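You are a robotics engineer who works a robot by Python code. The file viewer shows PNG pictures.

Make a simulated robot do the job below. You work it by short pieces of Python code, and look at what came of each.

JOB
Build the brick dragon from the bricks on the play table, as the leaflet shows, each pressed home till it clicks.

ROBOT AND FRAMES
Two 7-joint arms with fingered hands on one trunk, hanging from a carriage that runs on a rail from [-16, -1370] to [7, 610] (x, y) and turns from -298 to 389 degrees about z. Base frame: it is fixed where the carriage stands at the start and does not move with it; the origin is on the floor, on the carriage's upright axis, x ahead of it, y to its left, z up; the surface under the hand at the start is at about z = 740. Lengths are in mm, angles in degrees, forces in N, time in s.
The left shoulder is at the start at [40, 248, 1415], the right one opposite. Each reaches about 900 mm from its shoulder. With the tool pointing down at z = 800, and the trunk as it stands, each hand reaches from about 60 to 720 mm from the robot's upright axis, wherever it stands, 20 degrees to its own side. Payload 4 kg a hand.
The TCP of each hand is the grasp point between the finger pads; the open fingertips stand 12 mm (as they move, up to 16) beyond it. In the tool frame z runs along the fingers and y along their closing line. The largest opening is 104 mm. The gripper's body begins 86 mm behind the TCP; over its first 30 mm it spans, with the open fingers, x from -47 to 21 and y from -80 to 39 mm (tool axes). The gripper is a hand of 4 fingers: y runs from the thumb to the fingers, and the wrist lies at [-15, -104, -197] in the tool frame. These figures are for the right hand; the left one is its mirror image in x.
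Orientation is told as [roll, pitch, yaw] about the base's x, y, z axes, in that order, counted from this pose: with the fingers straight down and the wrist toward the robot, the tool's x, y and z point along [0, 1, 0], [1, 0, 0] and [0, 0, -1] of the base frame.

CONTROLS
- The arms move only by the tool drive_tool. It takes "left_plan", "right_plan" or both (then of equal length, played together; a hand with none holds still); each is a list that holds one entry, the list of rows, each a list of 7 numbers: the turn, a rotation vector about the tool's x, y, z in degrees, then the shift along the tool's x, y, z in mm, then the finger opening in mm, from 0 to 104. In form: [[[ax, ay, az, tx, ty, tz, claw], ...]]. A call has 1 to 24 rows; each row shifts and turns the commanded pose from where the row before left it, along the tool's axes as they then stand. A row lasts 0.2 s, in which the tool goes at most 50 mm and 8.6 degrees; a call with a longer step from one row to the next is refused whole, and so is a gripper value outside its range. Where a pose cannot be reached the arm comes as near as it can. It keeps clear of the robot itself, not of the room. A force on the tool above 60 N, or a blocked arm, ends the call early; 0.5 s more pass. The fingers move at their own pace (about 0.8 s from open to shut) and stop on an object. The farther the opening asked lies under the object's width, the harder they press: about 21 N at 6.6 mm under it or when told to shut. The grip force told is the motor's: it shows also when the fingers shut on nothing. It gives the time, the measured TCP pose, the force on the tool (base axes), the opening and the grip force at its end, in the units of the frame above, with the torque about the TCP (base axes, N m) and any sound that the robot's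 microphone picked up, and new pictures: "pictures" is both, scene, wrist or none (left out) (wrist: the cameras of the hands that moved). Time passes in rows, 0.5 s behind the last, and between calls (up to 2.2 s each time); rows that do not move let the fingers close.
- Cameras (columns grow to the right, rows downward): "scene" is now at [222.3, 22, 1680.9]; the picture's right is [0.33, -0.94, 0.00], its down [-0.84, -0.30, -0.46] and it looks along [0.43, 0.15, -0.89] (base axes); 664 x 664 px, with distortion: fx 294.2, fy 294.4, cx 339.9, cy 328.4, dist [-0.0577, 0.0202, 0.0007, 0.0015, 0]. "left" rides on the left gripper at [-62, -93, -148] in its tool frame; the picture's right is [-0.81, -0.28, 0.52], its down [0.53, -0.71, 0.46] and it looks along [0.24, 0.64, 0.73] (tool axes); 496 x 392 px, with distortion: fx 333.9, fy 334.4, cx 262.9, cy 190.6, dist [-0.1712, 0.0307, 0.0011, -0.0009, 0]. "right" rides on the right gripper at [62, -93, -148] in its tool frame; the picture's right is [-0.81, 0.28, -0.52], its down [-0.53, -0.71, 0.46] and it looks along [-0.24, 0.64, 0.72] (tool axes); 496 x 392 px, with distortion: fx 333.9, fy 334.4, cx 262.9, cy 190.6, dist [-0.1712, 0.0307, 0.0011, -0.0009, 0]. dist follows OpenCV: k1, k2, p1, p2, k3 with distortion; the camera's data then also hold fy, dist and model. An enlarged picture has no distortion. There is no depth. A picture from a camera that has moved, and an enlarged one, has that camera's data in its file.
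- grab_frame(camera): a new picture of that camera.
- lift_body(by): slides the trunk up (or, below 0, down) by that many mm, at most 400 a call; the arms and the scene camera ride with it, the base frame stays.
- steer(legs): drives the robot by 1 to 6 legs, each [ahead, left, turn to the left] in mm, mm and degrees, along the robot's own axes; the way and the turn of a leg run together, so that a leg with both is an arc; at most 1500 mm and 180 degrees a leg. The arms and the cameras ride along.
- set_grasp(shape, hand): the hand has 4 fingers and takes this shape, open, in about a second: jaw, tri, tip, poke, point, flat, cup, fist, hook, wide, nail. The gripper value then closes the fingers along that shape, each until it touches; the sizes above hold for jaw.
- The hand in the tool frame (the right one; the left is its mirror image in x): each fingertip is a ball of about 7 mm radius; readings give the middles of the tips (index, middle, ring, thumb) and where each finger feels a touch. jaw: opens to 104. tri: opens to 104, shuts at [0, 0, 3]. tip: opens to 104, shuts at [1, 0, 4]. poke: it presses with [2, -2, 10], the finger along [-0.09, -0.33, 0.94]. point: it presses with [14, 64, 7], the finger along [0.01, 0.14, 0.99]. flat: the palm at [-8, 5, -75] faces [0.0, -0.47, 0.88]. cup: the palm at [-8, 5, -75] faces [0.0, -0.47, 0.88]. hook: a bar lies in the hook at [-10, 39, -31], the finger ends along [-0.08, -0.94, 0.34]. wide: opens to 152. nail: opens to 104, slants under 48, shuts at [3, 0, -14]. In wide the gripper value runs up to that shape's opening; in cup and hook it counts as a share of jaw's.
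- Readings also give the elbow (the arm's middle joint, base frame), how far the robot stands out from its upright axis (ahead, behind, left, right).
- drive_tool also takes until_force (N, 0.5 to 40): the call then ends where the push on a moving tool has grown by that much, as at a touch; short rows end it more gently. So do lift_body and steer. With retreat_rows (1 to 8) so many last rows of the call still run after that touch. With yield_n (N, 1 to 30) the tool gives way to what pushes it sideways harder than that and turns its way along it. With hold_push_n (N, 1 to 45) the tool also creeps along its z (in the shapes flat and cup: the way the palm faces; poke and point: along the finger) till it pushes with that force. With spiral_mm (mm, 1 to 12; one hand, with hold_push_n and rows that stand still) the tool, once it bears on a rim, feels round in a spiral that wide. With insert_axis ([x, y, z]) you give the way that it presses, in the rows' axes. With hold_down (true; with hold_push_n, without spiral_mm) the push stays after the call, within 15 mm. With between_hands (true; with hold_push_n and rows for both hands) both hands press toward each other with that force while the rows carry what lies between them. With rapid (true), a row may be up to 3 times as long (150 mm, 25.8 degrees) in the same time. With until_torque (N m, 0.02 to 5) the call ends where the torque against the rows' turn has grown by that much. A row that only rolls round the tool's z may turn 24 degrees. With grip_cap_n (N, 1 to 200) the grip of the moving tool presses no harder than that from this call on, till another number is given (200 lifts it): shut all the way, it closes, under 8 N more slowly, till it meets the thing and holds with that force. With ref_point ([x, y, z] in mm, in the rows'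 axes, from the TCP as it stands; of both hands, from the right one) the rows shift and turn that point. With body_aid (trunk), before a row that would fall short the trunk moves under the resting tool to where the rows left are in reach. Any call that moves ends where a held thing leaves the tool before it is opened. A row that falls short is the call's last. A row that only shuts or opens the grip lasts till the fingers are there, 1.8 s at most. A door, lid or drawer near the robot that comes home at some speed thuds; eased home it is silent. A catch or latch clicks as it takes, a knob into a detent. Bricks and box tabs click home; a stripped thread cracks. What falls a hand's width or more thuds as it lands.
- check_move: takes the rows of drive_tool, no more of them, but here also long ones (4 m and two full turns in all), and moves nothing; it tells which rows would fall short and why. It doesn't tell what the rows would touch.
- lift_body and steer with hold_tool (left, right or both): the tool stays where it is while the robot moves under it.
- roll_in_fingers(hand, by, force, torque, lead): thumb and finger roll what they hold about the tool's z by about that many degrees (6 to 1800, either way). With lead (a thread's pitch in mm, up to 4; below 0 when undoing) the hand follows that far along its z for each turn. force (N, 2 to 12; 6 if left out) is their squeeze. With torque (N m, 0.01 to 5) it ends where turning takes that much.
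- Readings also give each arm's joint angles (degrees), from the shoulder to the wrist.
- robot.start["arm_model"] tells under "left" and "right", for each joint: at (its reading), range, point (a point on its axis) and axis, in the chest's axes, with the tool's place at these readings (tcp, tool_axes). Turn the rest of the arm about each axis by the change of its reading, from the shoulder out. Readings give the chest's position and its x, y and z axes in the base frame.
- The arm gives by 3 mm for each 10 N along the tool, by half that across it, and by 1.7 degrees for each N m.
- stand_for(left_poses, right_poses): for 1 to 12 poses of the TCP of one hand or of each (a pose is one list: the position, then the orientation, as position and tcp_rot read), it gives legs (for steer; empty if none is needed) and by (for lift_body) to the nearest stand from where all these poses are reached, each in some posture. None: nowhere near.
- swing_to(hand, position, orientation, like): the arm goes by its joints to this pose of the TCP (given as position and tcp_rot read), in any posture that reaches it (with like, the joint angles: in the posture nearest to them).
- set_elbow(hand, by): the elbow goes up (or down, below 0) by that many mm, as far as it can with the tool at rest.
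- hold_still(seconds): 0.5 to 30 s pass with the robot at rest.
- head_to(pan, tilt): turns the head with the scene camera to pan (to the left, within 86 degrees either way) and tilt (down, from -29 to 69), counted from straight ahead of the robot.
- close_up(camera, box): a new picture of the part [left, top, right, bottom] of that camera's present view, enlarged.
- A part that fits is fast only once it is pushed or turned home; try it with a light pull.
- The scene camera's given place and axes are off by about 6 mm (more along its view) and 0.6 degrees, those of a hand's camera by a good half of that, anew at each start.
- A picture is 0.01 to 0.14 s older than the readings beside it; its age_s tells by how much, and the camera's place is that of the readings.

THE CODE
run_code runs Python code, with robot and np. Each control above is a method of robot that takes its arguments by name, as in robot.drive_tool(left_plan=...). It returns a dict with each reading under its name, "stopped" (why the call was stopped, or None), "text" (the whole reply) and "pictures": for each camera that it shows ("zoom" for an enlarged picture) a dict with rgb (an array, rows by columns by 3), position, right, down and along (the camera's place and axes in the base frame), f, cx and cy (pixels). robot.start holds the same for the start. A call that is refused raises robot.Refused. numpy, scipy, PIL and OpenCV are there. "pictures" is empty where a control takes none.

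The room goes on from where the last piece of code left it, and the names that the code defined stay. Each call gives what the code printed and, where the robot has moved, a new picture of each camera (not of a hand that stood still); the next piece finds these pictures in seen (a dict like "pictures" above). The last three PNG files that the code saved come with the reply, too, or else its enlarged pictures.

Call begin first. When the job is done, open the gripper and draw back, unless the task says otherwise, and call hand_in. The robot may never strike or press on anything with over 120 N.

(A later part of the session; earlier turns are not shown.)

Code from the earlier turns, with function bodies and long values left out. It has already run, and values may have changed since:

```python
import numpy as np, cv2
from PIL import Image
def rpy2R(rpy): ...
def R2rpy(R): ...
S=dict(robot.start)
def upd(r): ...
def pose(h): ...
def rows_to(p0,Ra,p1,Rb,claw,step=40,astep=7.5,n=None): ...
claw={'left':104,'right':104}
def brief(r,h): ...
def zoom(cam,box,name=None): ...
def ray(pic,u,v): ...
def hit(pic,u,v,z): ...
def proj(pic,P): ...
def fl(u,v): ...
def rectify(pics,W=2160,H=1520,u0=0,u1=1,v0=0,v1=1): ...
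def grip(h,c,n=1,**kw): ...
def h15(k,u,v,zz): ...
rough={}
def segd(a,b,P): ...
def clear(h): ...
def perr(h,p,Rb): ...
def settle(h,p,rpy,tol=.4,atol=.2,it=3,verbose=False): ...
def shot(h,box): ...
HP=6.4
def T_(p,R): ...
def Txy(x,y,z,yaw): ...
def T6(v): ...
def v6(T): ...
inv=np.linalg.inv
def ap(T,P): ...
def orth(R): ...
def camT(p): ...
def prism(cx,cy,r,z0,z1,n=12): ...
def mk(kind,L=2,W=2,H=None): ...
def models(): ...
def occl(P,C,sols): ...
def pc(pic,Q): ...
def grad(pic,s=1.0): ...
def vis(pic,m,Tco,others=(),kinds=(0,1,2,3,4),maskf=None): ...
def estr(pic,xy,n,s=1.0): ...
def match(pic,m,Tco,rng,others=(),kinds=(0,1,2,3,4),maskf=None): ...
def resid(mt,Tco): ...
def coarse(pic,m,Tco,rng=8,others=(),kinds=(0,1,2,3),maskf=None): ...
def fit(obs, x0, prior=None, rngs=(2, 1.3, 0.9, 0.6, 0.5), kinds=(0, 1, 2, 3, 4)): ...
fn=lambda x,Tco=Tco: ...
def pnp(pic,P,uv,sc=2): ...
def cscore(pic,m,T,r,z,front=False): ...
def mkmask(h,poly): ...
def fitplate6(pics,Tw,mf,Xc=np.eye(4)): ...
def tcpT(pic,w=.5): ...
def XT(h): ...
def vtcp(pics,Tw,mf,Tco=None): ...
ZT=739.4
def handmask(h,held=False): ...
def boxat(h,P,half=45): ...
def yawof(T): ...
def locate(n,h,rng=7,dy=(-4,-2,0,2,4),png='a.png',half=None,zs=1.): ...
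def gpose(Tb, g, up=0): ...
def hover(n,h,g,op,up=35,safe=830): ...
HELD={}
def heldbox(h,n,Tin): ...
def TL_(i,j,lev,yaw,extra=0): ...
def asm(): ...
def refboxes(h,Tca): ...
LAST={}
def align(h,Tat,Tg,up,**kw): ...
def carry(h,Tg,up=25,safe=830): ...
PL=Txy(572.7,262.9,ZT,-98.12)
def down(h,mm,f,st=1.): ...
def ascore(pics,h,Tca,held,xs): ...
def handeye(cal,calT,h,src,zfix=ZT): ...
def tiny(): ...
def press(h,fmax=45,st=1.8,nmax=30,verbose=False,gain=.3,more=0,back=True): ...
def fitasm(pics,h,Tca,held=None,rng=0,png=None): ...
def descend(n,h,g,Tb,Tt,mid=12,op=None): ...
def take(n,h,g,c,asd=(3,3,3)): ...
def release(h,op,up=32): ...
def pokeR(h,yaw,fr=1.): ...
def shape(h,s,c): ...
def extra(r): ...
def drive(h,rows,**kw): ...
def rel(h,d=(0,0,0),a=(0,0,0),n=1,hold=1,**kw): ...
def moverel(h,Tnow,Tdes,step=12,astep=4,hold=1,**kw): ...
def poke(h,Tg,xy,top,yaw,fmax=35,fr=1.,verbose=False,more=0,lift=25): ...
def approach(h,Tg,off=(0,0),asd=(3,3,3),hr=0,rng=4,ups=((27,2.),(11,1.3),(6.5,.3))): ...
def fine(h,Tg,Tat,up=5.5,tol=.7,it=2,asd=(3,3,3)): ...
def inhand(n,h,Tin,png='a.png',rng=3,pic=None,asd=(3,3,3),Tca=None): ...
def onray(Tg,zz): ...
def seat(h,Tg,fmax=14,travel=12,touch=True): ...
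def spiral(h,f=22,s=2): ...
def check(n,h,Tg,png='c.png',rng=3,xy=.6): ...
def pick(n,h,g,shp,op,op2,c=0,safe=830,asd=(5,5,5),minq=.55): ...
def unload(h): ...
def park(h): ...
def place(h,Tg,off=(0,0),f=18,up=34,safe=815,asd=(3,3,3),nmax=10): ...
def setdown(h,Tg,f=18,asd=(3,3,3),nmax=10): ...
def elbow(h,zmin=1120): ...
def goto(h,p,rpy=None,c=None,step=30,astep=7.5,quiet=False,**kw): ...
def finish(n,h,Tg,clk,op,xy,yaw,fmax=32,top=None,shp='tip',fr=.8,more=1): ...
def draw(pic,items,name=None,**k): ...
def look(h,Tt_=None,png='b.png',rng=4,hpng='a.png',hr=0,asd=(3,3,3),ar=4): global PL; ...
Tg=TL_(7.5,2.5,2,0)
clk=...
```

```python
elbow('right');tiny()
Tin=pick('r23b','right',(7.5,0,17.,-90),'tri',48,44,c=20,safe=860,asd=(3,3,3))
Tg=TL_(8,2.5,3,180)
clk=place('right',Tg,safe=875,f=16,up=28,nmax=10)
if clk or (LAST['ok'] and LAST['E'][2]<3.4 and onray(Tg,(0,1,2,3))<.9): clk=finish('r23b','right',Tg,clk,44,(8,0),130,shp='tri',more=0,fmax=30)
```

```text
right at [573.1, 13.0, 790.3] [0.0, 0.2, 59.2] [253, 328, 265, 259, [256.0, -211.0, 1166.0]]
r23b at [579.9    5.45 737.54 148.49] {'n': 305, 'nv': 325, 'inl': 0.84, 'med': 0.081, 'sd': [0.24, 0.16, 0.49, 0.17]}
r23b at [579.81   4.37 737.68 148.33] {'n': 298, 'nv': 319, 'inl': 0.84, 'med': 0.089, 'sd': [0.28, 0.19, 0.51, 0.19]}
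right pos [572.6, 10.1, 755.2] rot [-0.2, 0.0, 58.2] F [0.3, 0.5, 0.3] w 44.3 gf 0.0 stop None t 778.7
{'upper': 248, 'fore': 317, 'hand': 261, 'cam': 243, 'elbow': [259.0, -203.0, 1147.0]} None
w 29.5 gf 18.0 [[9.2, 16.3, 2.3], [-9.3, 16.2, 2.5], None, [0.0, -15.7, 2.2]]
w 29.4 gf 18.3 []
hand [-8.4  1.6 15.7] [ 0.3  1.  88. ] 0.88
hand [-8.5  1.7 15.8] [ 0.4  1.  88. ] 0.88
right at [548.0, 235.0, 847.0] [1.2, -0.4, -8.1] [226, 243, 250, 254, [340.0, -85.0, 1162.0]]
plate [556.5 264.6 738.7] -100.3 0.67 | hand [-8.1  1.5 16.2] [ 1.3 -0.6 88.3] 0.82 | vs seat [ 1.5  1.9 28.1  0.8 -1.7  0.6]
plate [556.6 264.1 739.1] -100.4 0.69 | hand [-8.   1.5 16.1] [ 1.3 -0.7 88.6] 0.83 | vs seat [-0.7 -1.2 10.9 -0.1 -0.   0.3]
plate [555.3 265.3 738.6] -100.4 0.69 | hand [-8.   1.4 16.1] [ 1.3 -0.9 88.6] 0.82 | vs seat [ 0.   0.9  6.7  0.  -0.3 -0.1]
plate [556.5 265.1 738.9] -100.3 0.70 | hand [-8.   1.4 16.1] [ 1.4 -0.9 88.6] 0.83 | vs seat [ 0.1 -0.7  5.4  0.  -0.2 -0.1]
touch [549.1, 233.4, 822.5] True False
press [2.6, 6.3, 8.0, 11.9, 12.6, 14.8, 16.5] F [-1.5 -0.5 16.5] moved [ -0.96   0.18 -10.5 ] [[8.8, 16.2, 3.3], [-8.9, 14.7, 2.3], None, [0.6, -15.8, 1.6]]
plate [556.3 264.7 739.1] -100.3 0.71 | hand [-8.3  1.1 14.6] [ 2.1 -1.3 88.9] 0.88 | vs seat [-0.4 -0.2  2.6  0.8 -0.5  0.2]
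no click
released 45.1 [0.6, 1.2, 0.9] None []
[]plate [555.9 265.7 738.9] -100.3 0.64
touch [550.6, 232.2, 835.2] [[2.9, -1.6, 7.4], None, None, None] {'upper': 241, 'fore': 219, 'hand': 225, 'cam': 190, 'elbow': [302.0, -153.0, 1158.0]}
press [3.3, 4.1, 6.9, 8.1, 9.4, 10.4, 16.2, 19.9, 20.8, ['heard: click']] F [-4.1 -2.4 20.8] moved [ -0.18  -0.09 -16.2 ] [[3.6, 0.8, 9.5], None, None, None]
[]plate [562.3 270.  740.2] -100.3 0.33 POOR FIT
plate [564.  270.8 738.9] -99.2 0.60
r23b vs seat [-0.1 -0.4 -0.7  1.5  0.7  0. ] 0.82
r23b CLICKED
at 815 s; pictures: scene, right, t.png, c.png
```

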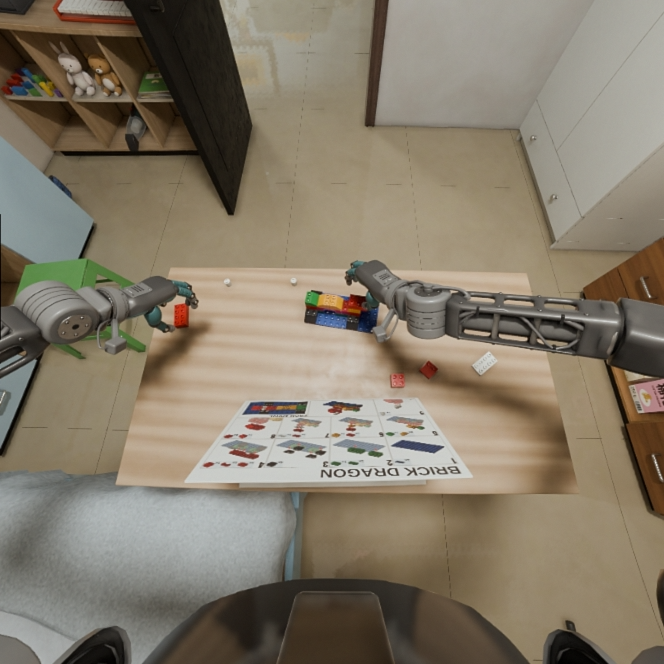

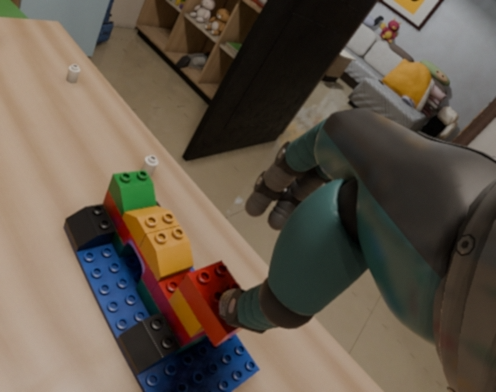

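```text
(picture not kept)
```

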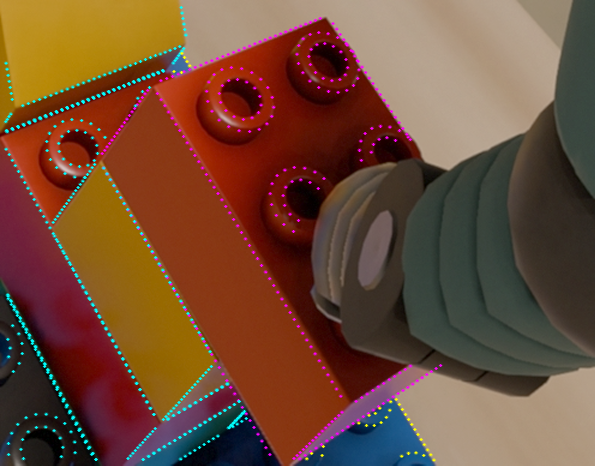

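```python
elbow('right');goto('right',[520,120,880],[0,0,30])
shape('right','nail',43);upd(robot.hold_still(seconds=.5));tp=np.array(S['right_fingertips']);print(tp,S['right_gripper_width'])
rough['w24'][0]+=4;rough['w24'][1]-=4
g=(0,0,0,90)
hover('w24','right',g,43,up=32,safe=860)
Tb,Tt,info=locate('w24','right',png='c.png')
```

```text
right at [518.4, 120.2, 882.5] [0.1, -0.2, 30.1] [269, 270, 240, 220, [268.0, -206.0, 1250.0]]
[[  2.5  28.5 -12.8]
 [ -9.7  -3.7 -47.3]
 [-25.2  -7.  -56.9]
 [  1.  -30.4 -15.3]] 42.5
right at [420.1, -96.4, 771.7] [0.0, 0.2, 36.1] [267, 289, 210, 203, [110.0, -288.0, 1208.0]]
w24 at [421.1  -96.83 737.88 -53.57] {'n': 408, 'nv': 422, 'inl': 0.78, 'med': 0.072, 'sd': [0.21, 0.07, 0.38, 0.15]}
at 824 s; pictures: scene, right, c.png
```

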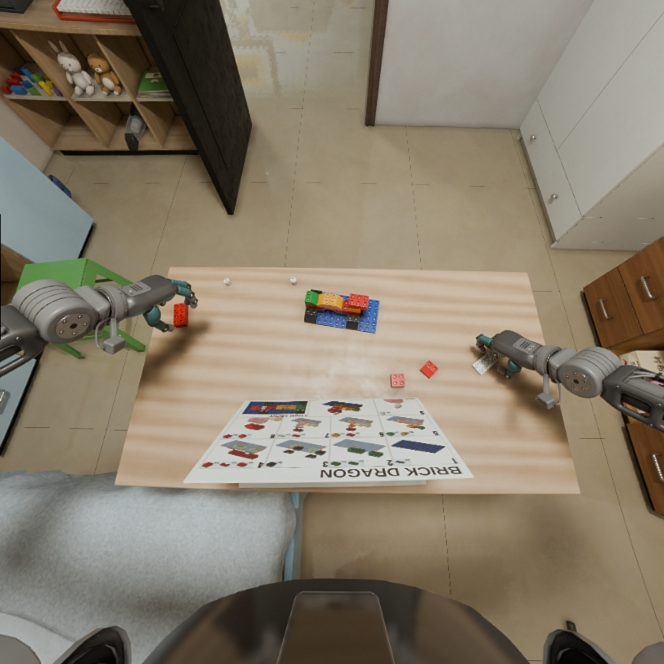

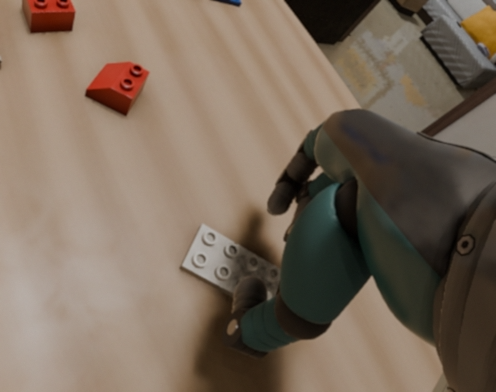

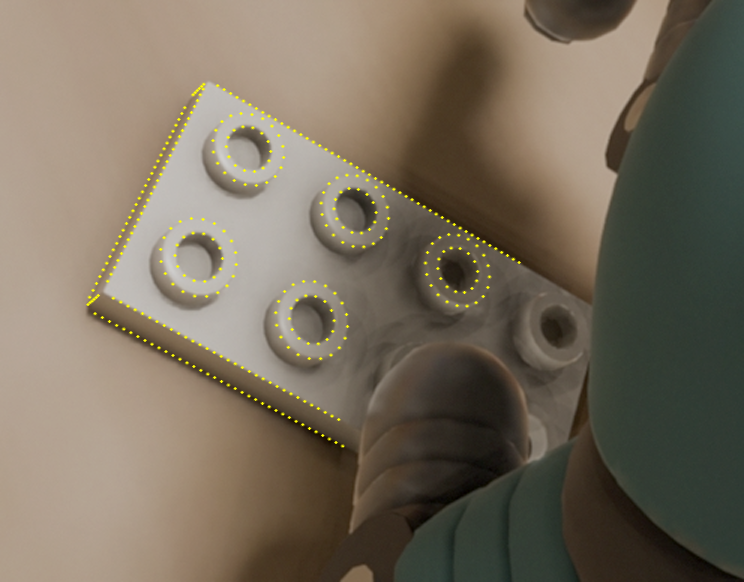

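```python
h='right';off=T_([-1.8,.9,0],np.eye(3))
r=moverel(h,Tt,gpose(Tb,g,12)@off,hold=2);Tb,Tt,info=locate('w24',h,rng=3,dy=(0,),png=None)
r=moverel(h,Tt,gpose(Tb,g,2)@off,hold=1,step=5);brief(r,h)
r=rel(h,(0,0,-12),n=12,hold=0,until_force=2);brief(r,h);print(r.get('right_touch'),r['right_fingertips'])
Tb2,Tt,info=locate('w24',h,rng=2,dy=(0,),png=None);Tin0=inv(Tt)@Tb2;print(Tin0[:3,3])
r=drive(h,[[0,0,0,0,0,0,claw[h]]]*3,hold_push_n=3);brief(r,h)
claw[h]=0;r=drive(h,[[0,0,0,0,0,0,0]]*6,hold_push_n=3,grip_cap_n=5);brief(r,h);print(r.get('right_touch'),r['right_fingertips'],extra(r))
r=rel(h,(0,0,32),n=4);brief(r,h);print(r.get('right_touch'),r['right_fingertips'],extra(r))
Tin=inhand('w24',h,Tin0,png='c.png',rng=5,asd=(8,8,8))
```

```text
w24 at [421.14 -97.24 738.64 -53.45] {'n': 387, 'nv': 408, 'inl': 0.76, 'med': 0.072, 'sd': [0.23, 0.09, 0.37, 0.17]}
right pos [423.0, -97.5, 741.4] rot [-0.3, -0.1, 36.7] F [0.0, 0.8, 0.0] w 42.5 gf 0.0 stop None t 825.8
right pos [423.7, -96.9, 734.2] rot [-0.3, -0.1, 36.7] F [0.0, -0.8, 1.0] w 42.2 gf 0.1 stop stopped in row 12 (right hand): the force on the tool changed by as much as was asked; the commanded pose now lies on the row's line, as far along as the tool got t 828.7
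[[4.5, 25.1, -6.0], None, None, None] [[0.6, 27.6, -13.7], [-9.7, -3.7, -47.3], [-25.2, -7.0, -56.9], [1.0, -30.4, -15.3]]
w24 at [421.94 -97.54 739.29 -53.5 ] {'n': 340, 'nv': 354, 'inl': 0.79, 'med': 0.069, 'sd': [0.25, 0.1, 0.38, 0.2]}
[ 1.44 -1.48 -5.  ]
right pos [422.8, -98.8, 732.8] rot [-0.3, -0.1, 36.7] F [-0.8, 0.0, 1.4] w 43.0 gf 0.0 stop None t 829.5
right pos [422.4, -98.5, 733.8] rot [0.0, 0.0, 36.6] F [-2.1, -1.1, 6.3] w 26.6 gf 5.2 stop None t 831.2
[[0.9, 13.5, -9.6], None, None, [0.4, -18.8, -10.4]] [[3.1, 16.8, -14.3], [-9.3, -5.0, -50.9], [-25.0, -6.8, -59.7], [1.8, -25.0, -14.3]] []
right pos [422.5, -97.6, 764.1] rot [0.0, 0.1, 36.7] F [-0.7, -0.6, 0.3] w 25.3 gf 5.2 stop None t 832.4
[[-0.4, 12.2, -8.9], None, None, [-1.6, -18.4, -8.1]] [[1.9, 16.6, -12.5], [-9.4, -2.8, -56.6], [-24.7, -5.1, -63.7], [2.6, -25.3, -14.2]] []
hand [ 2.3 -2.2 -3.9] [  1.6  -8.3 -90.6] 0.77
at 832 s; pictures: scene, right, c.png
```

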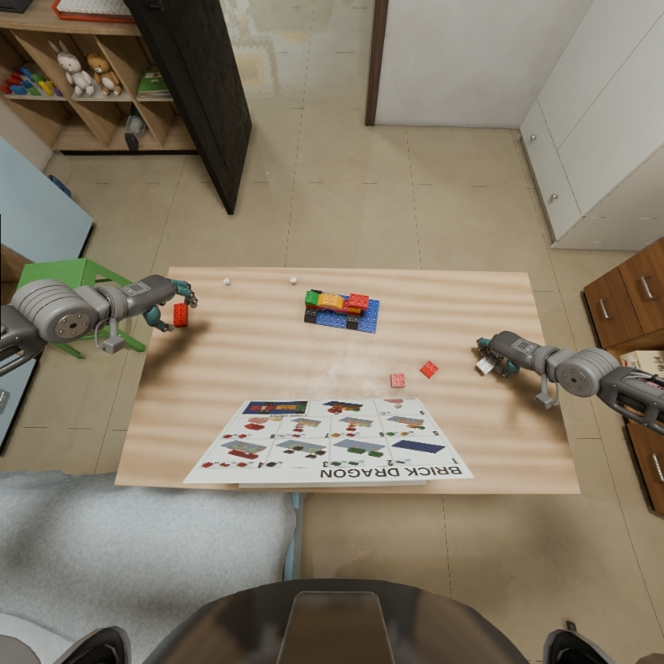

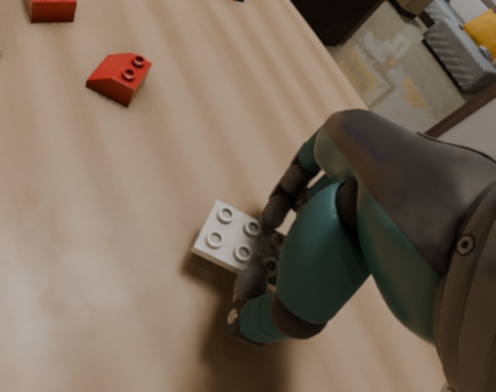

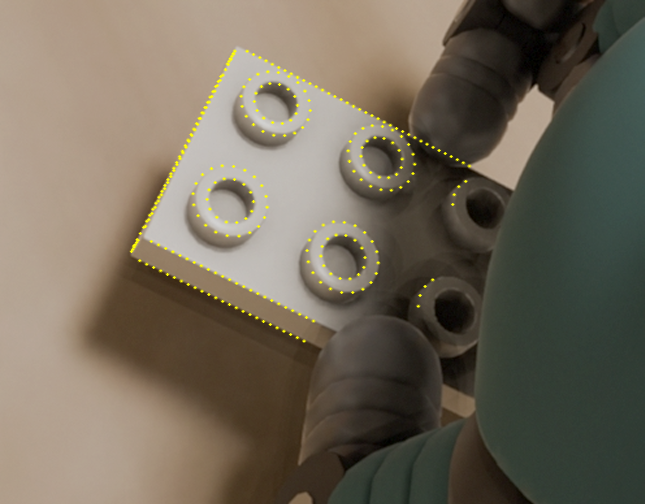

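```python
for k in range(3):
    r=upd(robot.hold_still(seconds=1));inhand('w24',h,HELD[h][1],png=None,rng=2,asd=(8,8,8))
Tg=TL_(8.5,2.5,4,0)
p=pose(h)[0];goto(h,[p[0],p[1],870],step=15,quiet=True);inhand('w24',h,HELD[h][1],png=None,rng=2,asd=(8,8,8));print(S['right_gripper_width'])
D=PL@Tg@Txy(0,0,35,0)@inv(HELD[h][1]);print(D[:3,3],R2rpy(D[:3,:3]))
goto(h,[D[0,3],D[1,3],872],D[:3,:3],step=18,astep=4);Tat=look(h,Tg,hr=3,hpng='c.png',asd=(8,8,8))
```

```text
hand [ 2.3 -2.3 -4. ] [  1.5  -8.4 -90.6] 0.80
hand [ 1.5 -2.6 -3.6] [  3.9  -9.4 -88. ] 0.74
hand [ 1.5 -2.6 -3.5] [  3.9  -9.5 -88. ] 0.77
hand [ 2.1 -1.8 -3. ] [  3.5  -9.2 -89.3] 0.83
25.7
[557.61 221.67 854.17] [ 9.15  3.62 -9.82]
right at [557.4, 222.9, 874.6] [9.2, 3.9, -10.0] [233, 253, 271, 289, [323.0, -120.0, 1153.0]]
plate [564.4 269.5 739.2] -99.2 0.63 | hand [ 1.9 -2.3 -3. ] [  3.8 -10.1 -88.6] 0.87 | vs seat [-2.4 -2.6 55.2  0.3 -0.8  0.7]
at 844 s; pictures: scene, right, c.png
```

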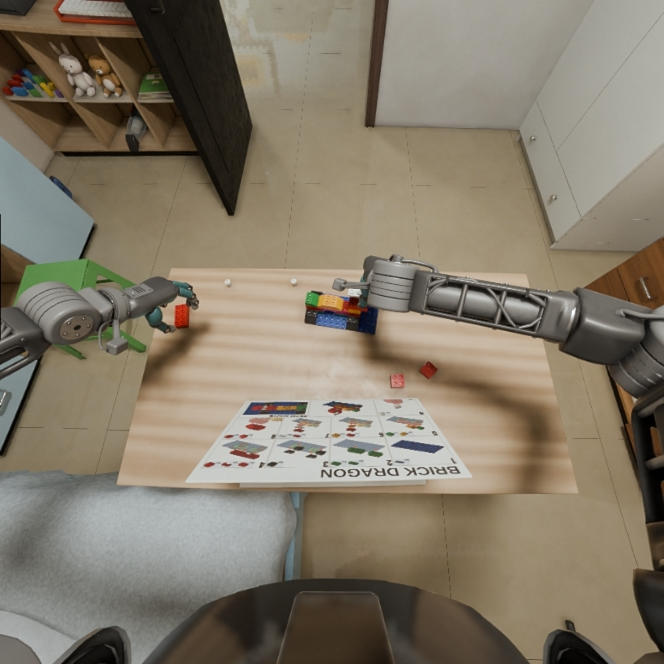

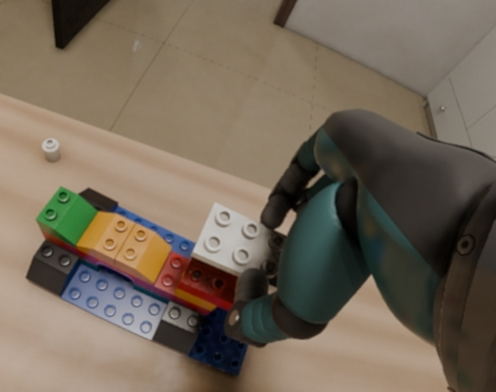

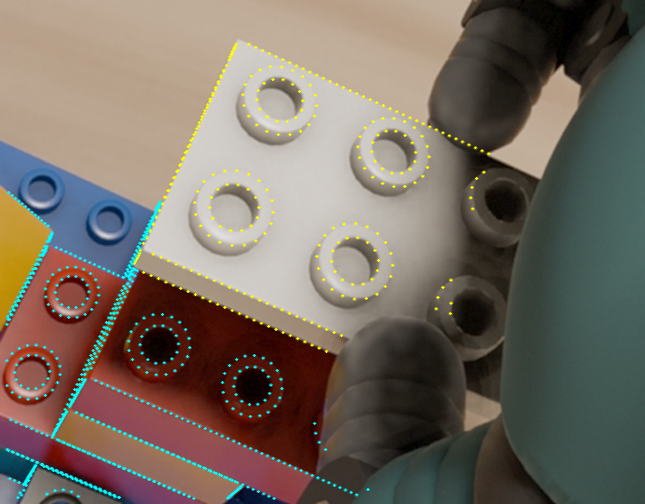

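```python
r=align(h,Tat,Tg,25,hold=2,step=8)
Tat=approach(h,Tg,hr=2,asd=(6,6,6));Tat=fine(h,Tg,Tat,asd=(6,6,6),tol=.7,it=3)
clk=setdown(h,Tg,f=5,asd=(6,6,6),nmax=4)
print(S['right_gripper_width'],S.get('right_touch'));inhand('w24',h,HELD[h][1],png='c.png',rng=0,Tca=LAST['Tca']);
```

```text
plate [564.4 268.6 739. ] -99.2 0.64 | hand [ 2.  -2.6 -3.4] [  3.6 -10.3 -88.7] 0.88 | vs seat [ 0.8  0.7 25.7 -0.1 -0.4  0. ]
plate [564.4 268.5 739.5] -99.2 0.66 | hand [ 2.  -2.7 -3.5] [  3.5 -10.4 -88.7] 0.88 | vs seat [-0.5 -0.3 11.1 -0.1 -0.   0. ]
plate [564.2 268.2 738.9] -99.2 0.65 | hand [ 2.1 -2.7 -3.5] [  3.4 -10.1 -88.5] 0.89 | vs seat [ 0.7 -0.3  6.9 -0.2  0.4  0.1]
plate [564.3 269.7 739. ] -99.1 0.67 | hand [ 1.8 -2.6 -3.2] [  3.3 -11.3 -88. ] 0.90 | vs seat [-0.3 -0.4  4.4 -0.1 -1.3  0.1]
touch [560.1, 219.9, 821.5] True False
press [4.3, 4.2, 6.0] F [-1.9 -0.1  6. ] moved [-0.48 -0.03 -4.5 ] [[-0.4, 12.5, -8.8], None, None, [-2.2, -19.8, -8.0]]
plate [565.3 269.  738.9] -98.9 0.66 | hand [ 1.9 -2.7 -4.1] [  4.4  -9.8 -88.3] 0.87 | vs seat [ 0.1 -0.4  3.5  0.9  0.1 -0.4]
no click
25.2 [[-1.2, 11.2, -9.6], None, None, [-2.1, -19.6, -8.0]]
at 851 s; pictures: scene, right, c.png
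```

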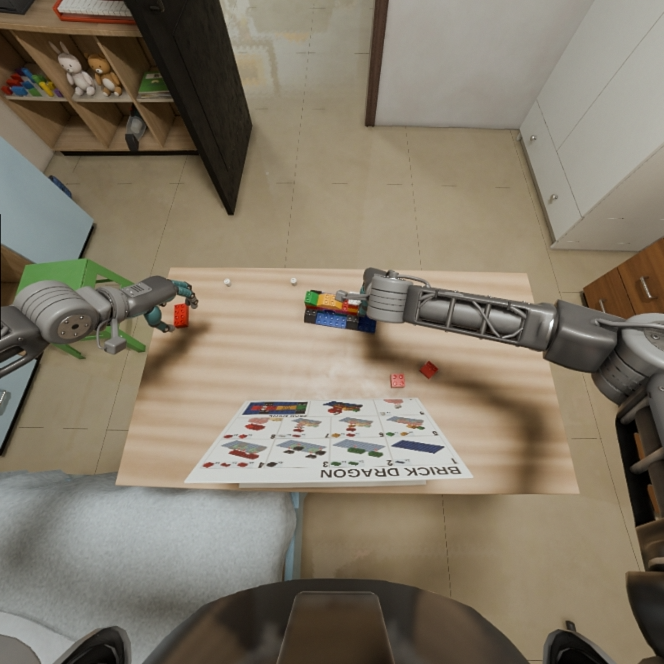

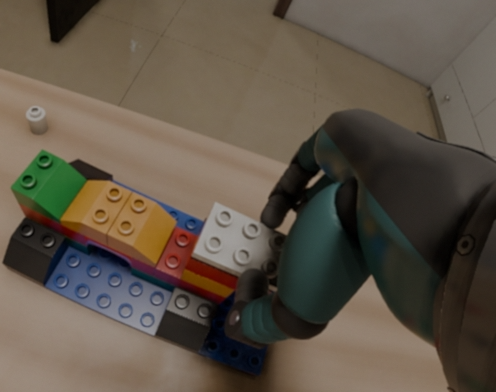

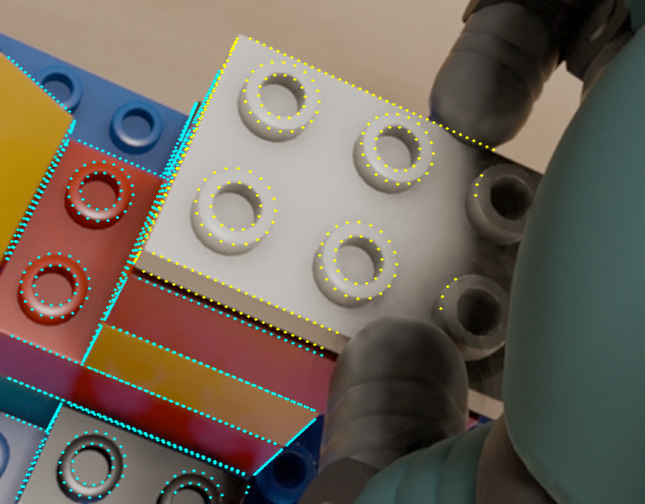

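```python
r=release(h,44,up=42);Tat,x=check('w24',h,Tg,png=None)
if np.hypot(x[0],x[1])<1.2 and abs(x[5])<2 and x[2]<4.5: clk=finish('w24',h,Tg,False,44,(-8,0),130,shp='tri',more=0,fmax=32)
tiny()
```

```text
released 43.3 [0.4, 0.2, 0.4] None []
[]plate [564.8 269.6 739.3] -99.1 0.60
w24 vs seat [-0.  -0.2  3.2  0.8  0.6  0. ] 0.91
plate [564.8 270.5 739. ] -99.1 0.65
touch [558.2, 228.5, 847.8] [[-1.4, 4.6, 10.5], None, None, None] {'upper': 240, 'fore': 227, 'hand': 240, 'cam': 203, 'elbow': [291.0, -163.0, 1148.0]}
press [2.4, 6.0, 7.5, 9.4, 12.1, 12.9, 15.8, 17.1, 20.6, 24.0, 25.6, ['heard: click']] F [ 3.9  4.4 25.6] moved [  1.98   0.18 -19.8 ] [[1.2, -7.1, 7.6], None, None, None]
[]plate [563.4 271.9 739. ] -99.1 0.62
w24 vs seat [-0.1  0.4 -0.7 -0.7  0.   0.5] 0.73
w24 CLICKED
at 875 s; pictures: scene, right, c.png, t.png
```

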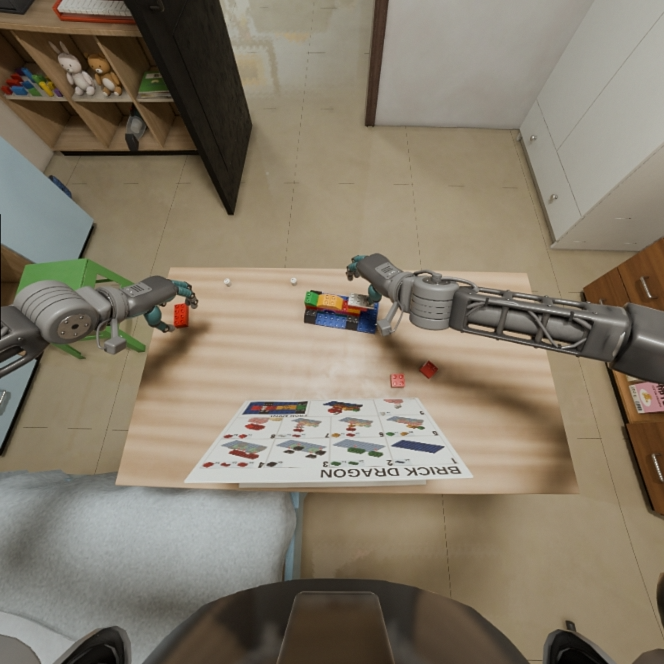

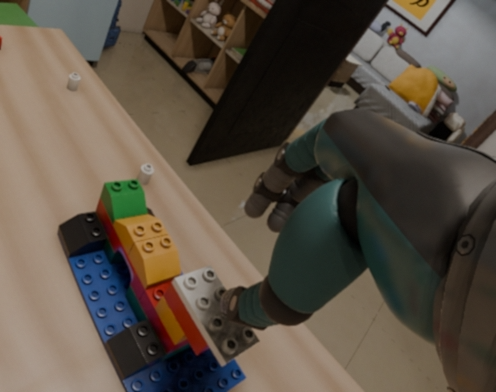

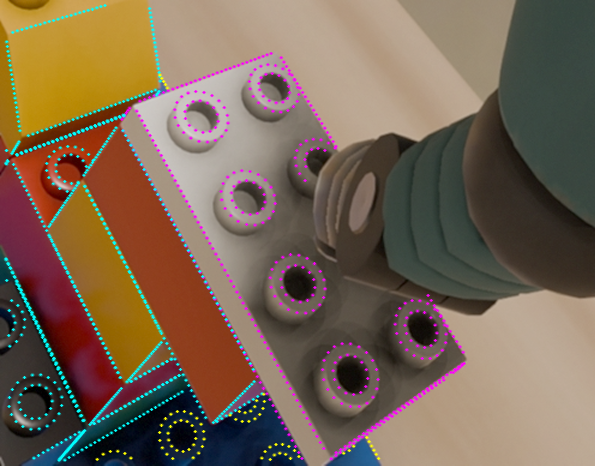

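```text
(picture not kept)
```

```python
park('right');tiny();h='left';elbow(h)
r=drive(h,[[0,0,0,0,0,0,claw[h]]],grip_cap_n=19)
Tin=pick('r24',h,(0,0,17.,90),'tri',48,44,c=20,safe=860,asd=(3,3,3))
Tg=TL_(8.5,2.5,4,0,extra=HP)
clk=place(h,Tg,safe=895,f=13,up=28,nmax=8)
inhand('r24',h,HELD[h][1],png='c.png',rng=0,Tca=LAST['Tca']);
```

```text
right at [481.6, -81.0, 900.0] [-0.3, -0.1, 30.2] [270, 333, 275, 253, [104.0, -291.0, 1227.0]]
left at [551.5, 706.7, 792.4] [0.1, -0.1, -79.9] [231, 314, 304, 358, [243.0, 775.0, 1162.0]]
r24 at [ 547.92  706.98  737.8  -169.91] {'n': 453, 'nv': 529, 'inl': 0.75, 'med': 0.116, 'sd': [0.1, 0.16, 0.33, 0.12]}
r24 at [ 548.14  706.1   738.25 -170.  ] {'n': 421, 'nv': 456, 'inl': 0.75, 'med': 0.115, 'sd': [0.11, 0.19, 0.36, 0.15]}
left pos [549.4, 706.4, 755.4] rot [0.0, 0.1, -80.4] F [-0.4, -0.1, -0.1] w 44.4 gf 0.1 stop None t 885.6
{'upper': 220, 'fore': 289, 'hand': 298, 'cam': 345, 'elbow': [248.0, 760.0, 1133.0]} None
w 25.2 gf 18.0 [[-9.7, 15.1, 3.8], [8.1, 14.4, 4.2], None, [0.1, -17.6, 3.0]]
w 25.3 gf 16.6 []
hand [-0.7 -0.6 16.7] [ -0.4   0.3 -88.8] 0.76
hand [-0.7 -0.7 16.5] [ -0.4   0.3 -88.8] 0.77
left at [556.3, 226.5, 873.1] [-0.5, -0.1, -10.5] [211, 270, 269, 257, [361.0, 581.0, 1181.0]]
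plate [562.4 269.8 739.3] -99.6 0.62 | hand [-1.3 -0.9 16.3] [ -0.7   0.2 -89.6] 0.75 | vs seat [-1.7  0.5 26.8 -0.5  0.3 -0.6]
plate [562.6 268.4 739.2] -99.6 0.64 | hand [-1.4 -1.4 15.8] [ -1.2   0.1 -89.6] 0.73 | vs seat [-0.2 -0.  11.3 -0.2 -0.2 -0. ]
plate [562.9 269.6 738.7] -99.7 0.63 | hand [-1.4 -1.3 15.9] [ -1.    0.2 -89.6] 0.72 | vs seat [ 0.9  0.4  7.3 -0.  -0.1 -0.1]
plate [562.8 270.2 739.6] -99.6 0.64 | hand [-1.3 -1.1 16.1] [ -0.8   0.2 -89.7] 0.76 | vs seat [-0.5 -0.   4.2  0.1  0.4 -0.1]
touch [556.0, 224.9, 848.8] True False
press [2.9, 6.2, 8.4, 8.0, 9.4, 13.1] F [-1.1  1.8 13.1] moved [-1.23 -0.12 -9.  ] [[-7.8, 14.0, 4.4], [8.8, 14.4, 2.6], None, [-1.3, -16.5, 2.6]]
plate [564.3 269.3 739.3] -99.7 0.65 | hand [-1.  -1.1 15.8] [ -0.7   0.2 -89.3] 0.72 | vs seat [-0.4  0.1  2.6  0.2  0.5  0.5]
no click
at 905 s; pictures: scene, right, left, t.png, c.png
```

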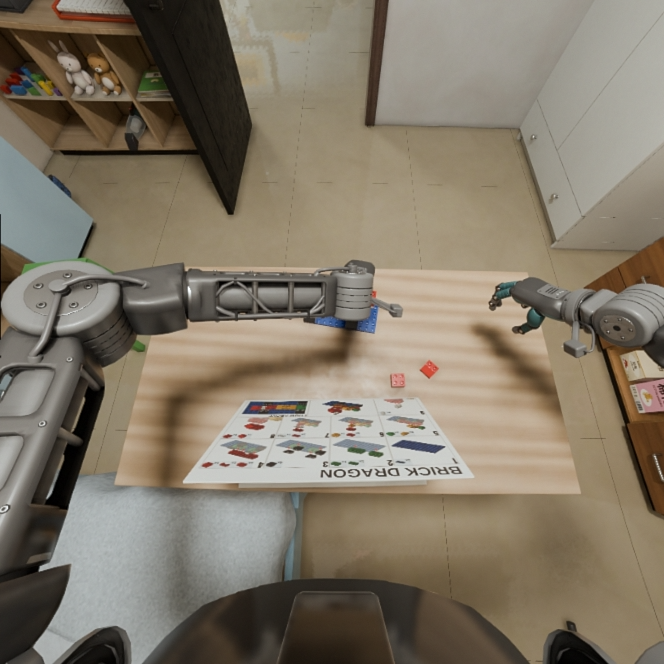

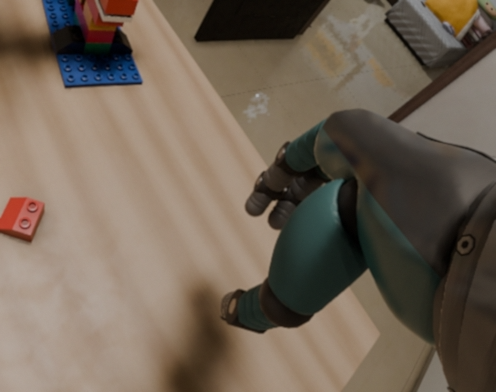

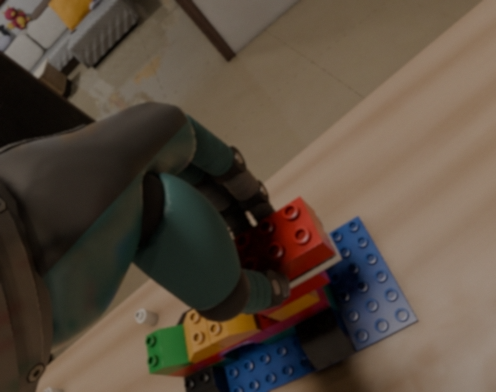

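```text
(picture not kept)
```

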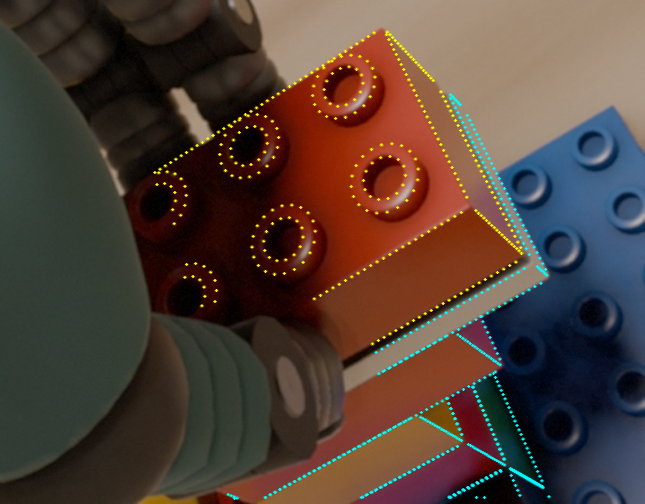

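```python
_press=press
def press(h,fmax=45,st=1.8,nmax=30,verbose=False,gain=.4,more=0,back=True): return _press(h,fmax,st,nmax,verbose,gain,more,back)
clk=finish('r24',h,Tg,False,44,(-.8,0),70,shp='tip',more=0,fmax=36,fr=.75)
```

```text
released 44.5 [0.5, 0.6, -0.4] None []
[]plate [563.4 269.6 740.3] -99.8 0.50
touch [557.1, 226.2, 865.2] [[1.9, 3.4, 10.3], None, None, None] {'upper': 208, 'fore': 245, 'hand': 251, 'cam': 212, 'elbow': [343.0, 635.0, 1162.0]}
press [1.1, 5.9, 8.1, 8.5, 11.5, 13.7, 17.7, 17.9, 21.7, 22.7, 27.1, 30.7, 23.8, ['heard: pop, pop'], 24.7, 29.4, ['heard: click, click, click']] F [ 2.5 -5.  29.4] moved [  1.84   1.48 -27.  ] [[-4.2, -6.0, 7.2], None, None, None]
[]plate [563.1 271.  738.2] -99.6 0.45 POOR FIT
plate [563.1 271.  738.2] -99.6 0.46 POOR FIT
r24 vs seat [ 0.2  0.3 -1.4 -1.9 -0.8 -0.3] 0.67
r24 CLICKED
at 930 s; pictures: scene, left, c.png
```

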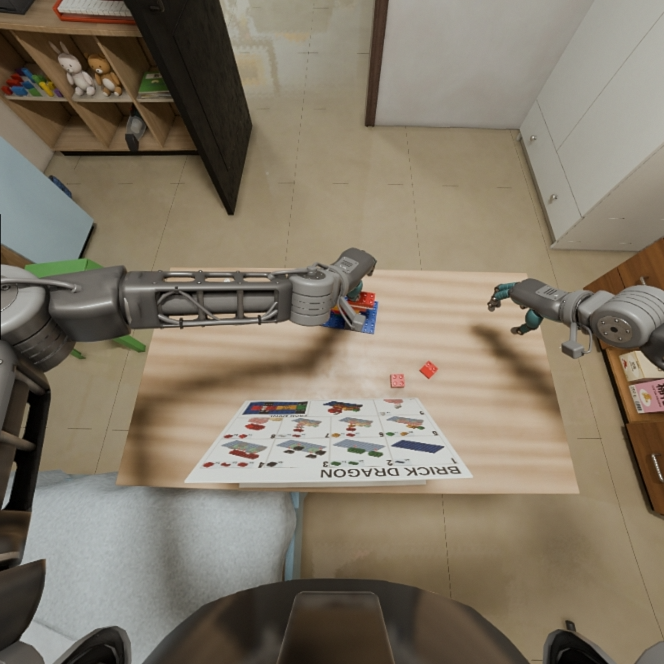

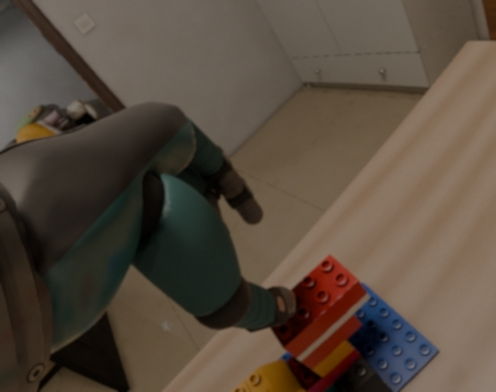

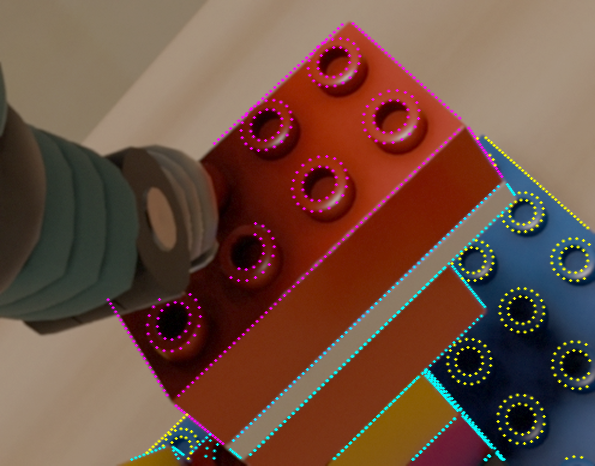

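```python
SND=[]
def upd(r):
    for k,v in r.items():
        if k!='pictures': S[k]=v
    for l in r['text'].split('\n'):
        if l.startswith('heard'): SND.append((r['clock'],l));print('   [%s at %s]'%(l,r['clock']))
    return r
park('left');h='right';elbow(h)
goto(h,[480,110,850],pokeR(h,25,1.5))
Tat=look(h,rng=4,png=None)
def seam(h,P,half=45,name='c.png',sc=1.6):
    z=shot(h,boxat(h,ap(PL,np.array([P],float))[0],half));im=draw(z,[],None,sc=sc);Image.fromarray(im).save(name);return z
z=seam(h,[40,-16,60],62)
```

```text
left at [481.7, 620.8, 902.7] [0.2, 0.1, -30.1] [256, 295, 246, 226, [108.0, 847.0, 1222.0]]
right at [478.7, 113.4, 850.3] [8.7, -29.0, 22.7] [261, 146, 145, 99, [152.0, -262.0, 1132.0]]
plate [564.3 273.8 739.6] -99.1 0.51
at 937 s; pictures: scene, right, left, c.png
```

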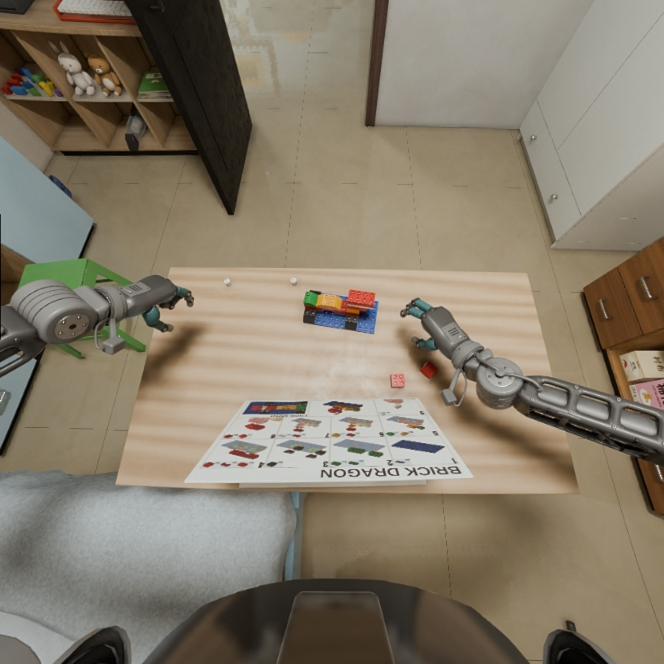

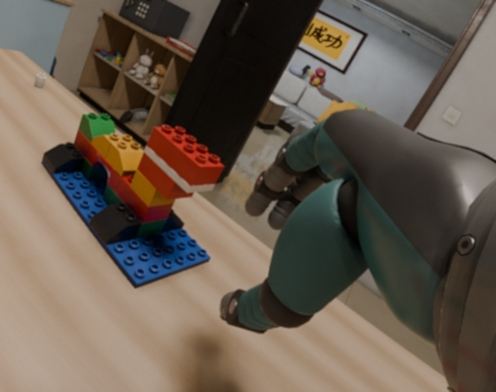

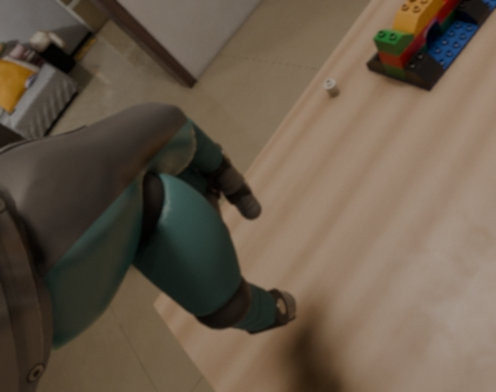

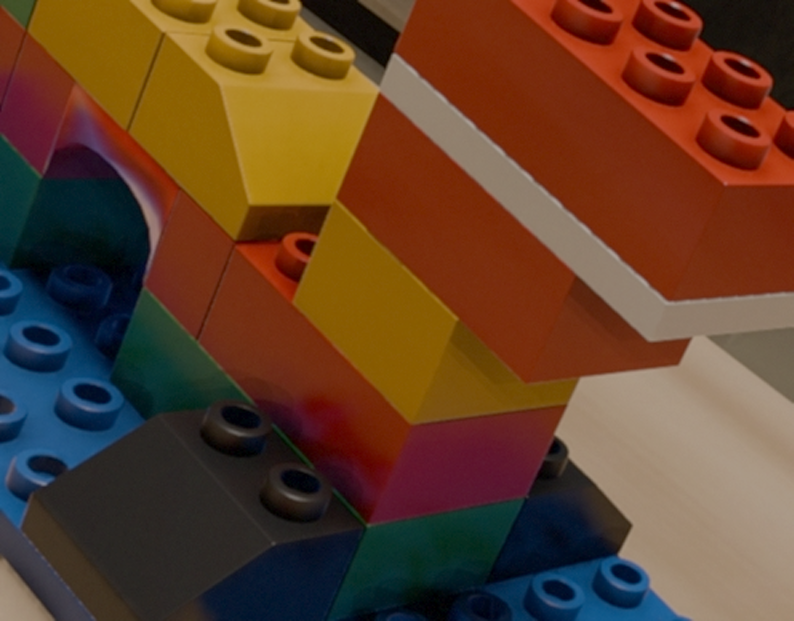

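```python
tiny();goto(h,[450,40,860],[0,0,40])
r=drive(h,[[0,0,0,0,0,0,claw[h]]],grip_cap_n=13)
rough['rs'][0]+=4;rough['rs'][1]-=3
Tin=pick('rs',h,(-3.,0,17.5,-90),'tip',48,44,c=21,safe=820,asd=(5,5,5))
W=Txy(480,-30,ZT,205);D=W@Txy(0,0,30,0)@inv(Tin);goto(h,D[:3,3],D[:3,:3],step=20,astep=6)
Tin=inhand('rs',h,Tin,png=None,rng=2,asd=(5,5,5));D=W@Txy(0,0,6,0)@inv(Tin);goto(h,D[:3,3],D[:3,:3],step=10)
r=rel(h,(0,0,-11),n=11,hold=0,until_force=2);brief(r,h);assert r['stopped']
r=release(h,46);rough['rs']=[480,-30,205];Tb,Tt,info=locate('rs',h,png=None)
goto(h,[480,-30,840],quiet=True)
p,R=pose(h);print(robot.check_move(right_plan=[rows_to(p,R,np.array([480,-30,840.]),rpy2R([0,0,25]),46,n=1)+rows_to(p,rpy2R([0,0,25]),p,rpy2R([0,0,-65]),46,n=1)+[[0,0,0,0,0,85,46]]])['text'])
```

```text
right at [451.9, 37.7, 861.3] [0.3, 0.0, 39.9] [270, 248, 179, 164, [174.0, -271.0, 1233.0]]
right at [404.6, 50.5, 793.9] [0.0, 0.1, 45.7] [265, 188, 104, 98, [173.0, -267.0, 1193.0]]
rs at [403.97  52.22 737.81 135.08] {'n': 261, 'nv': 271, 'inl': 0.89, 'med': 0.083, 'sd': [0.23, 0.08, 0.44, 0.2]}
rs at [403.36  52.44 737.24 135.12] {'n': 257, 'nv': 268, 'inl': 0.86, 'med': 0.066, 'sd': [0.24, 0.09, 0.42, 0.2]}
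right pos [406.0, 49.3, 755.2] rot [-0.4, -0.1, 45.2] F [-0.3, 0.6, 0.0] w 43.9 gf 0.0 stop None t 946.8
{'upper': 263, 'fore': 173, 'hand': 92, 'cam': 83, 'elbow': [181.0, -264.0, 1172.0]} None
w 26.3 gf 12.6 [[-0.1, 16.2, 3.4], None, None, [-0.2, -16.0, 3.2]]
w 24.4 gf 10.9 []
hand [ 4.6  1.3 16.7] [ 1.1 -0.8 90. ] 0.86
right at [486.4, -33.9, 790.1] [-0.8, -1.4, 114.9] [254, 338, 209, 325, [253.0, -212.0, 1165.0]]
hand [ 4.4  1.1 16.7] [ 1.2 -0.5 90. ] 0.89
right at [481.7, -27.1, 763.1] [-0.4, -0.9, 115.2] [249, 326, 196, 308, [257.0, -203.0, 1151.0]]
right pos [483.6, -27.0, 754.5] rot [-0.4, -0.9, 115.2] F [-0.8, -0.1, 0.2] w 25.2 gf 12.1 stop stopped in row 7 (right hand): the force on the tool changed by as much as was asked; the commanded pose now lies on the row's line, as far along as the tool got t 956.5
released 46.0 [-0.4, 0.5, 0.4] None []
[]rs at [479.51 -27.46 737.52 205.33] {'n': 284, 'nv': 291, 'inl': 0.87, 'med': 0.074, 'sd': [0.04, 0.24, 0.4, 0.2]}
every row is in reach
right fingertips at the last pose, as now bent (base frame): [[492.0, -55.0, 752.0], [471.0, -28.0, 803.0], [454.0, -32.0, 811.0], [467.0, 0.0, 753.0]]
at 960 s; pictures: scene, right, t.png
```

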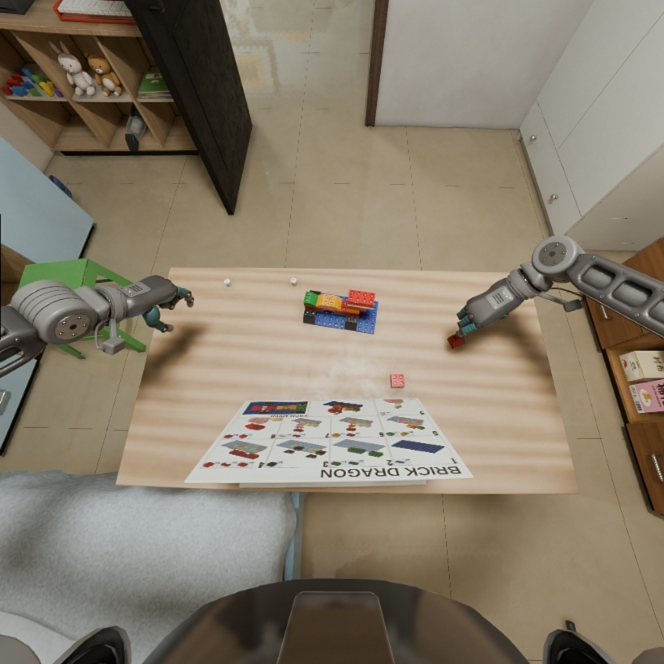

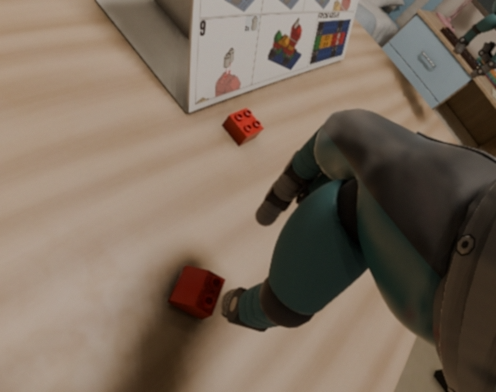

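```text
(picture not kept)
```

```python
BIAS=[0.]
def press(h,fmax=45,st=1.8,nmax=30,verbose=False,gain=.35,more=0,back=True):
    out=[];lat=np.zeros(2);clk=0;tot=np.zeros(3);since=0;iv=PL[:2,0];jv=PL[:2,1]
    if BIAS[0]: st=min(st,1.3);nmax=int(nmax*1.3);lat=-iv*.3
    for k in range(nmax):
        d=np.array([lat[0],lat[1],-st]);r=rel(h,d,n=1,hold=2 if BIAS[0] else 1);tot+=d;F=np.array(r.get(h+'_mean force',r[h+'_wrist_force']))
        out.append((round(float(F[2])),round(float(F[:2]@iv),1),round(float(F[:2]@jv),1)) if BIAS[0] else float(F[2]))
        e=F[:2]-BIAS[0]*iv*(F[2]+2.)
        lat=np.clip(gain*np.sign(e)*np.maximum(np.abs(e)-.4,0),-1.2,1.2)
        if clk: since+=1
        if 'click' in r['text']: clk+=1
        if (clk and since>=more) or F[2]>fmax or r['stopped'] or 'pop' in r['text']: break
    print('press',out,'moved',tot,r.get(h+'_touch'));LAST['tot']=tot
    if back: r=rel(h,-tot,n=max(2,int(-tot[2]/4)),hold=0)
    return clk
tiny();goto(h,[480,-30,840],[0,0,25],quiet=True)
r=drive(h,[[0,0,0,0,0,0,claw[h]]],grip_cap_n=16)
Tin=pick('rs',h,(-2.,0,17.,90),'tip',48,44,c=21,safe=830,asd=(5,5,5))
Tg=TL_(9.5,2.5,5,0,extra=HP);BIAS[0]=.22
clk=place(h,Tg,safe=905,f=14,up=28,nmax=10)
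inhand('rs',h,HELD[h][1],png='c.png',rng=0,Tca=LAST['Tca']);
```

```text
right at [483.4, -27.4, 793.0] [0.0, 0.0, -64.5] [247, 214, 200, 216, [253.0, -206.0, 1143.0]]
rs at [479.91 -29.81 737.64 205.25] {'n': 290, 'nv': 293, 'inl': 0.9, 'med': 0.051, 'sd': [0.05, 0.27, 0.44, 0.18]}
rs at [479.78 -29.71 737.66 205.25] {'n': 293, 'nv': 295, 'inl': 0.94, 'med': 0.051, 'sd': [0.04, 0.26, 0.41, 0.18]}
right pos [481.7, -29.3, 754.8] rot [-0.2, -0.4, -65.0] F [-0.1, 0.5, 0.3] w 44.2 gf 0.1 stop None t 972.8
{'upper': 241, 'fore': 195, 'hand': 182, 'cam': 196, 'elbow': [258.0, -196.0, 1129.0]} None
w 27.2 gf 15.9 [[-0.4, 14.7, 4.3], None, None, [-0.2, -16.9, 3.5]]
w 27.2 gf 16.0 []
hand [-1.1  0.9 15.6] [ -0.8   0.1 -90.5] 0.91
hand [-1.1  0.8 15.5] [ -0.9   0.1 -90.5] 0.93
right at [555.5, 213.4, 892.0] [0.0, -1.1, -8.3] [238, 262, 278, 281, [337.0, -109.0, 1180.0]]
plate [563.9 272.6 738.8] -99.2 0.60 | hand [-1.6  1.  15.6] [ -0.8  -0.5 -89.3] 0.85 | vs seat [-3.7  0.7 29.2  0.3 -0.8  1.6]
plate [563.7 272.2 738.3] -99.3 0.59 | hand [-1.6  1.  15.6] [ -0.8  -0.2 -89.3] 0.85 | vs seat [ 0.8 -1.2 10.6  0.2  0.5  0.1]
plate [562.9 271.8 738.4] -99.3 0.63 | hand [-1.5  0.9 15.6] [ -1.   -0.1 -89.3] 0.87 | vs seat [ 0.5  0.3  6.5 -0.4 -0.   0.1]
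touch [552.7, 210.3, 865.7] True False
press [(2, 0.1, 0.7), (4, -0.3, -0.2), (8, 1.5, -1.2), (11, 1.8, -2.3), (12, 2.7, -0.7), (14, 2.9, -2.0), (14, 2.8, -0.6)] moved [-1.25  1.52 -9.1 ] [[0.3, 14.6, 2.9], None, None, [-1.1, -16.8, 2.0]]
plate [562.7 272.3 739.7] -99.3 0.67 | hand [-1.3  0.9 14.7] [ -1.3  -0.2 -90.4] 0.84 | vs seat [-1.6 -0.4  3.2 -0.6 -0.2 -1. ]
no click
at 990 s; pictures: scene, right, t.png, c.png
```

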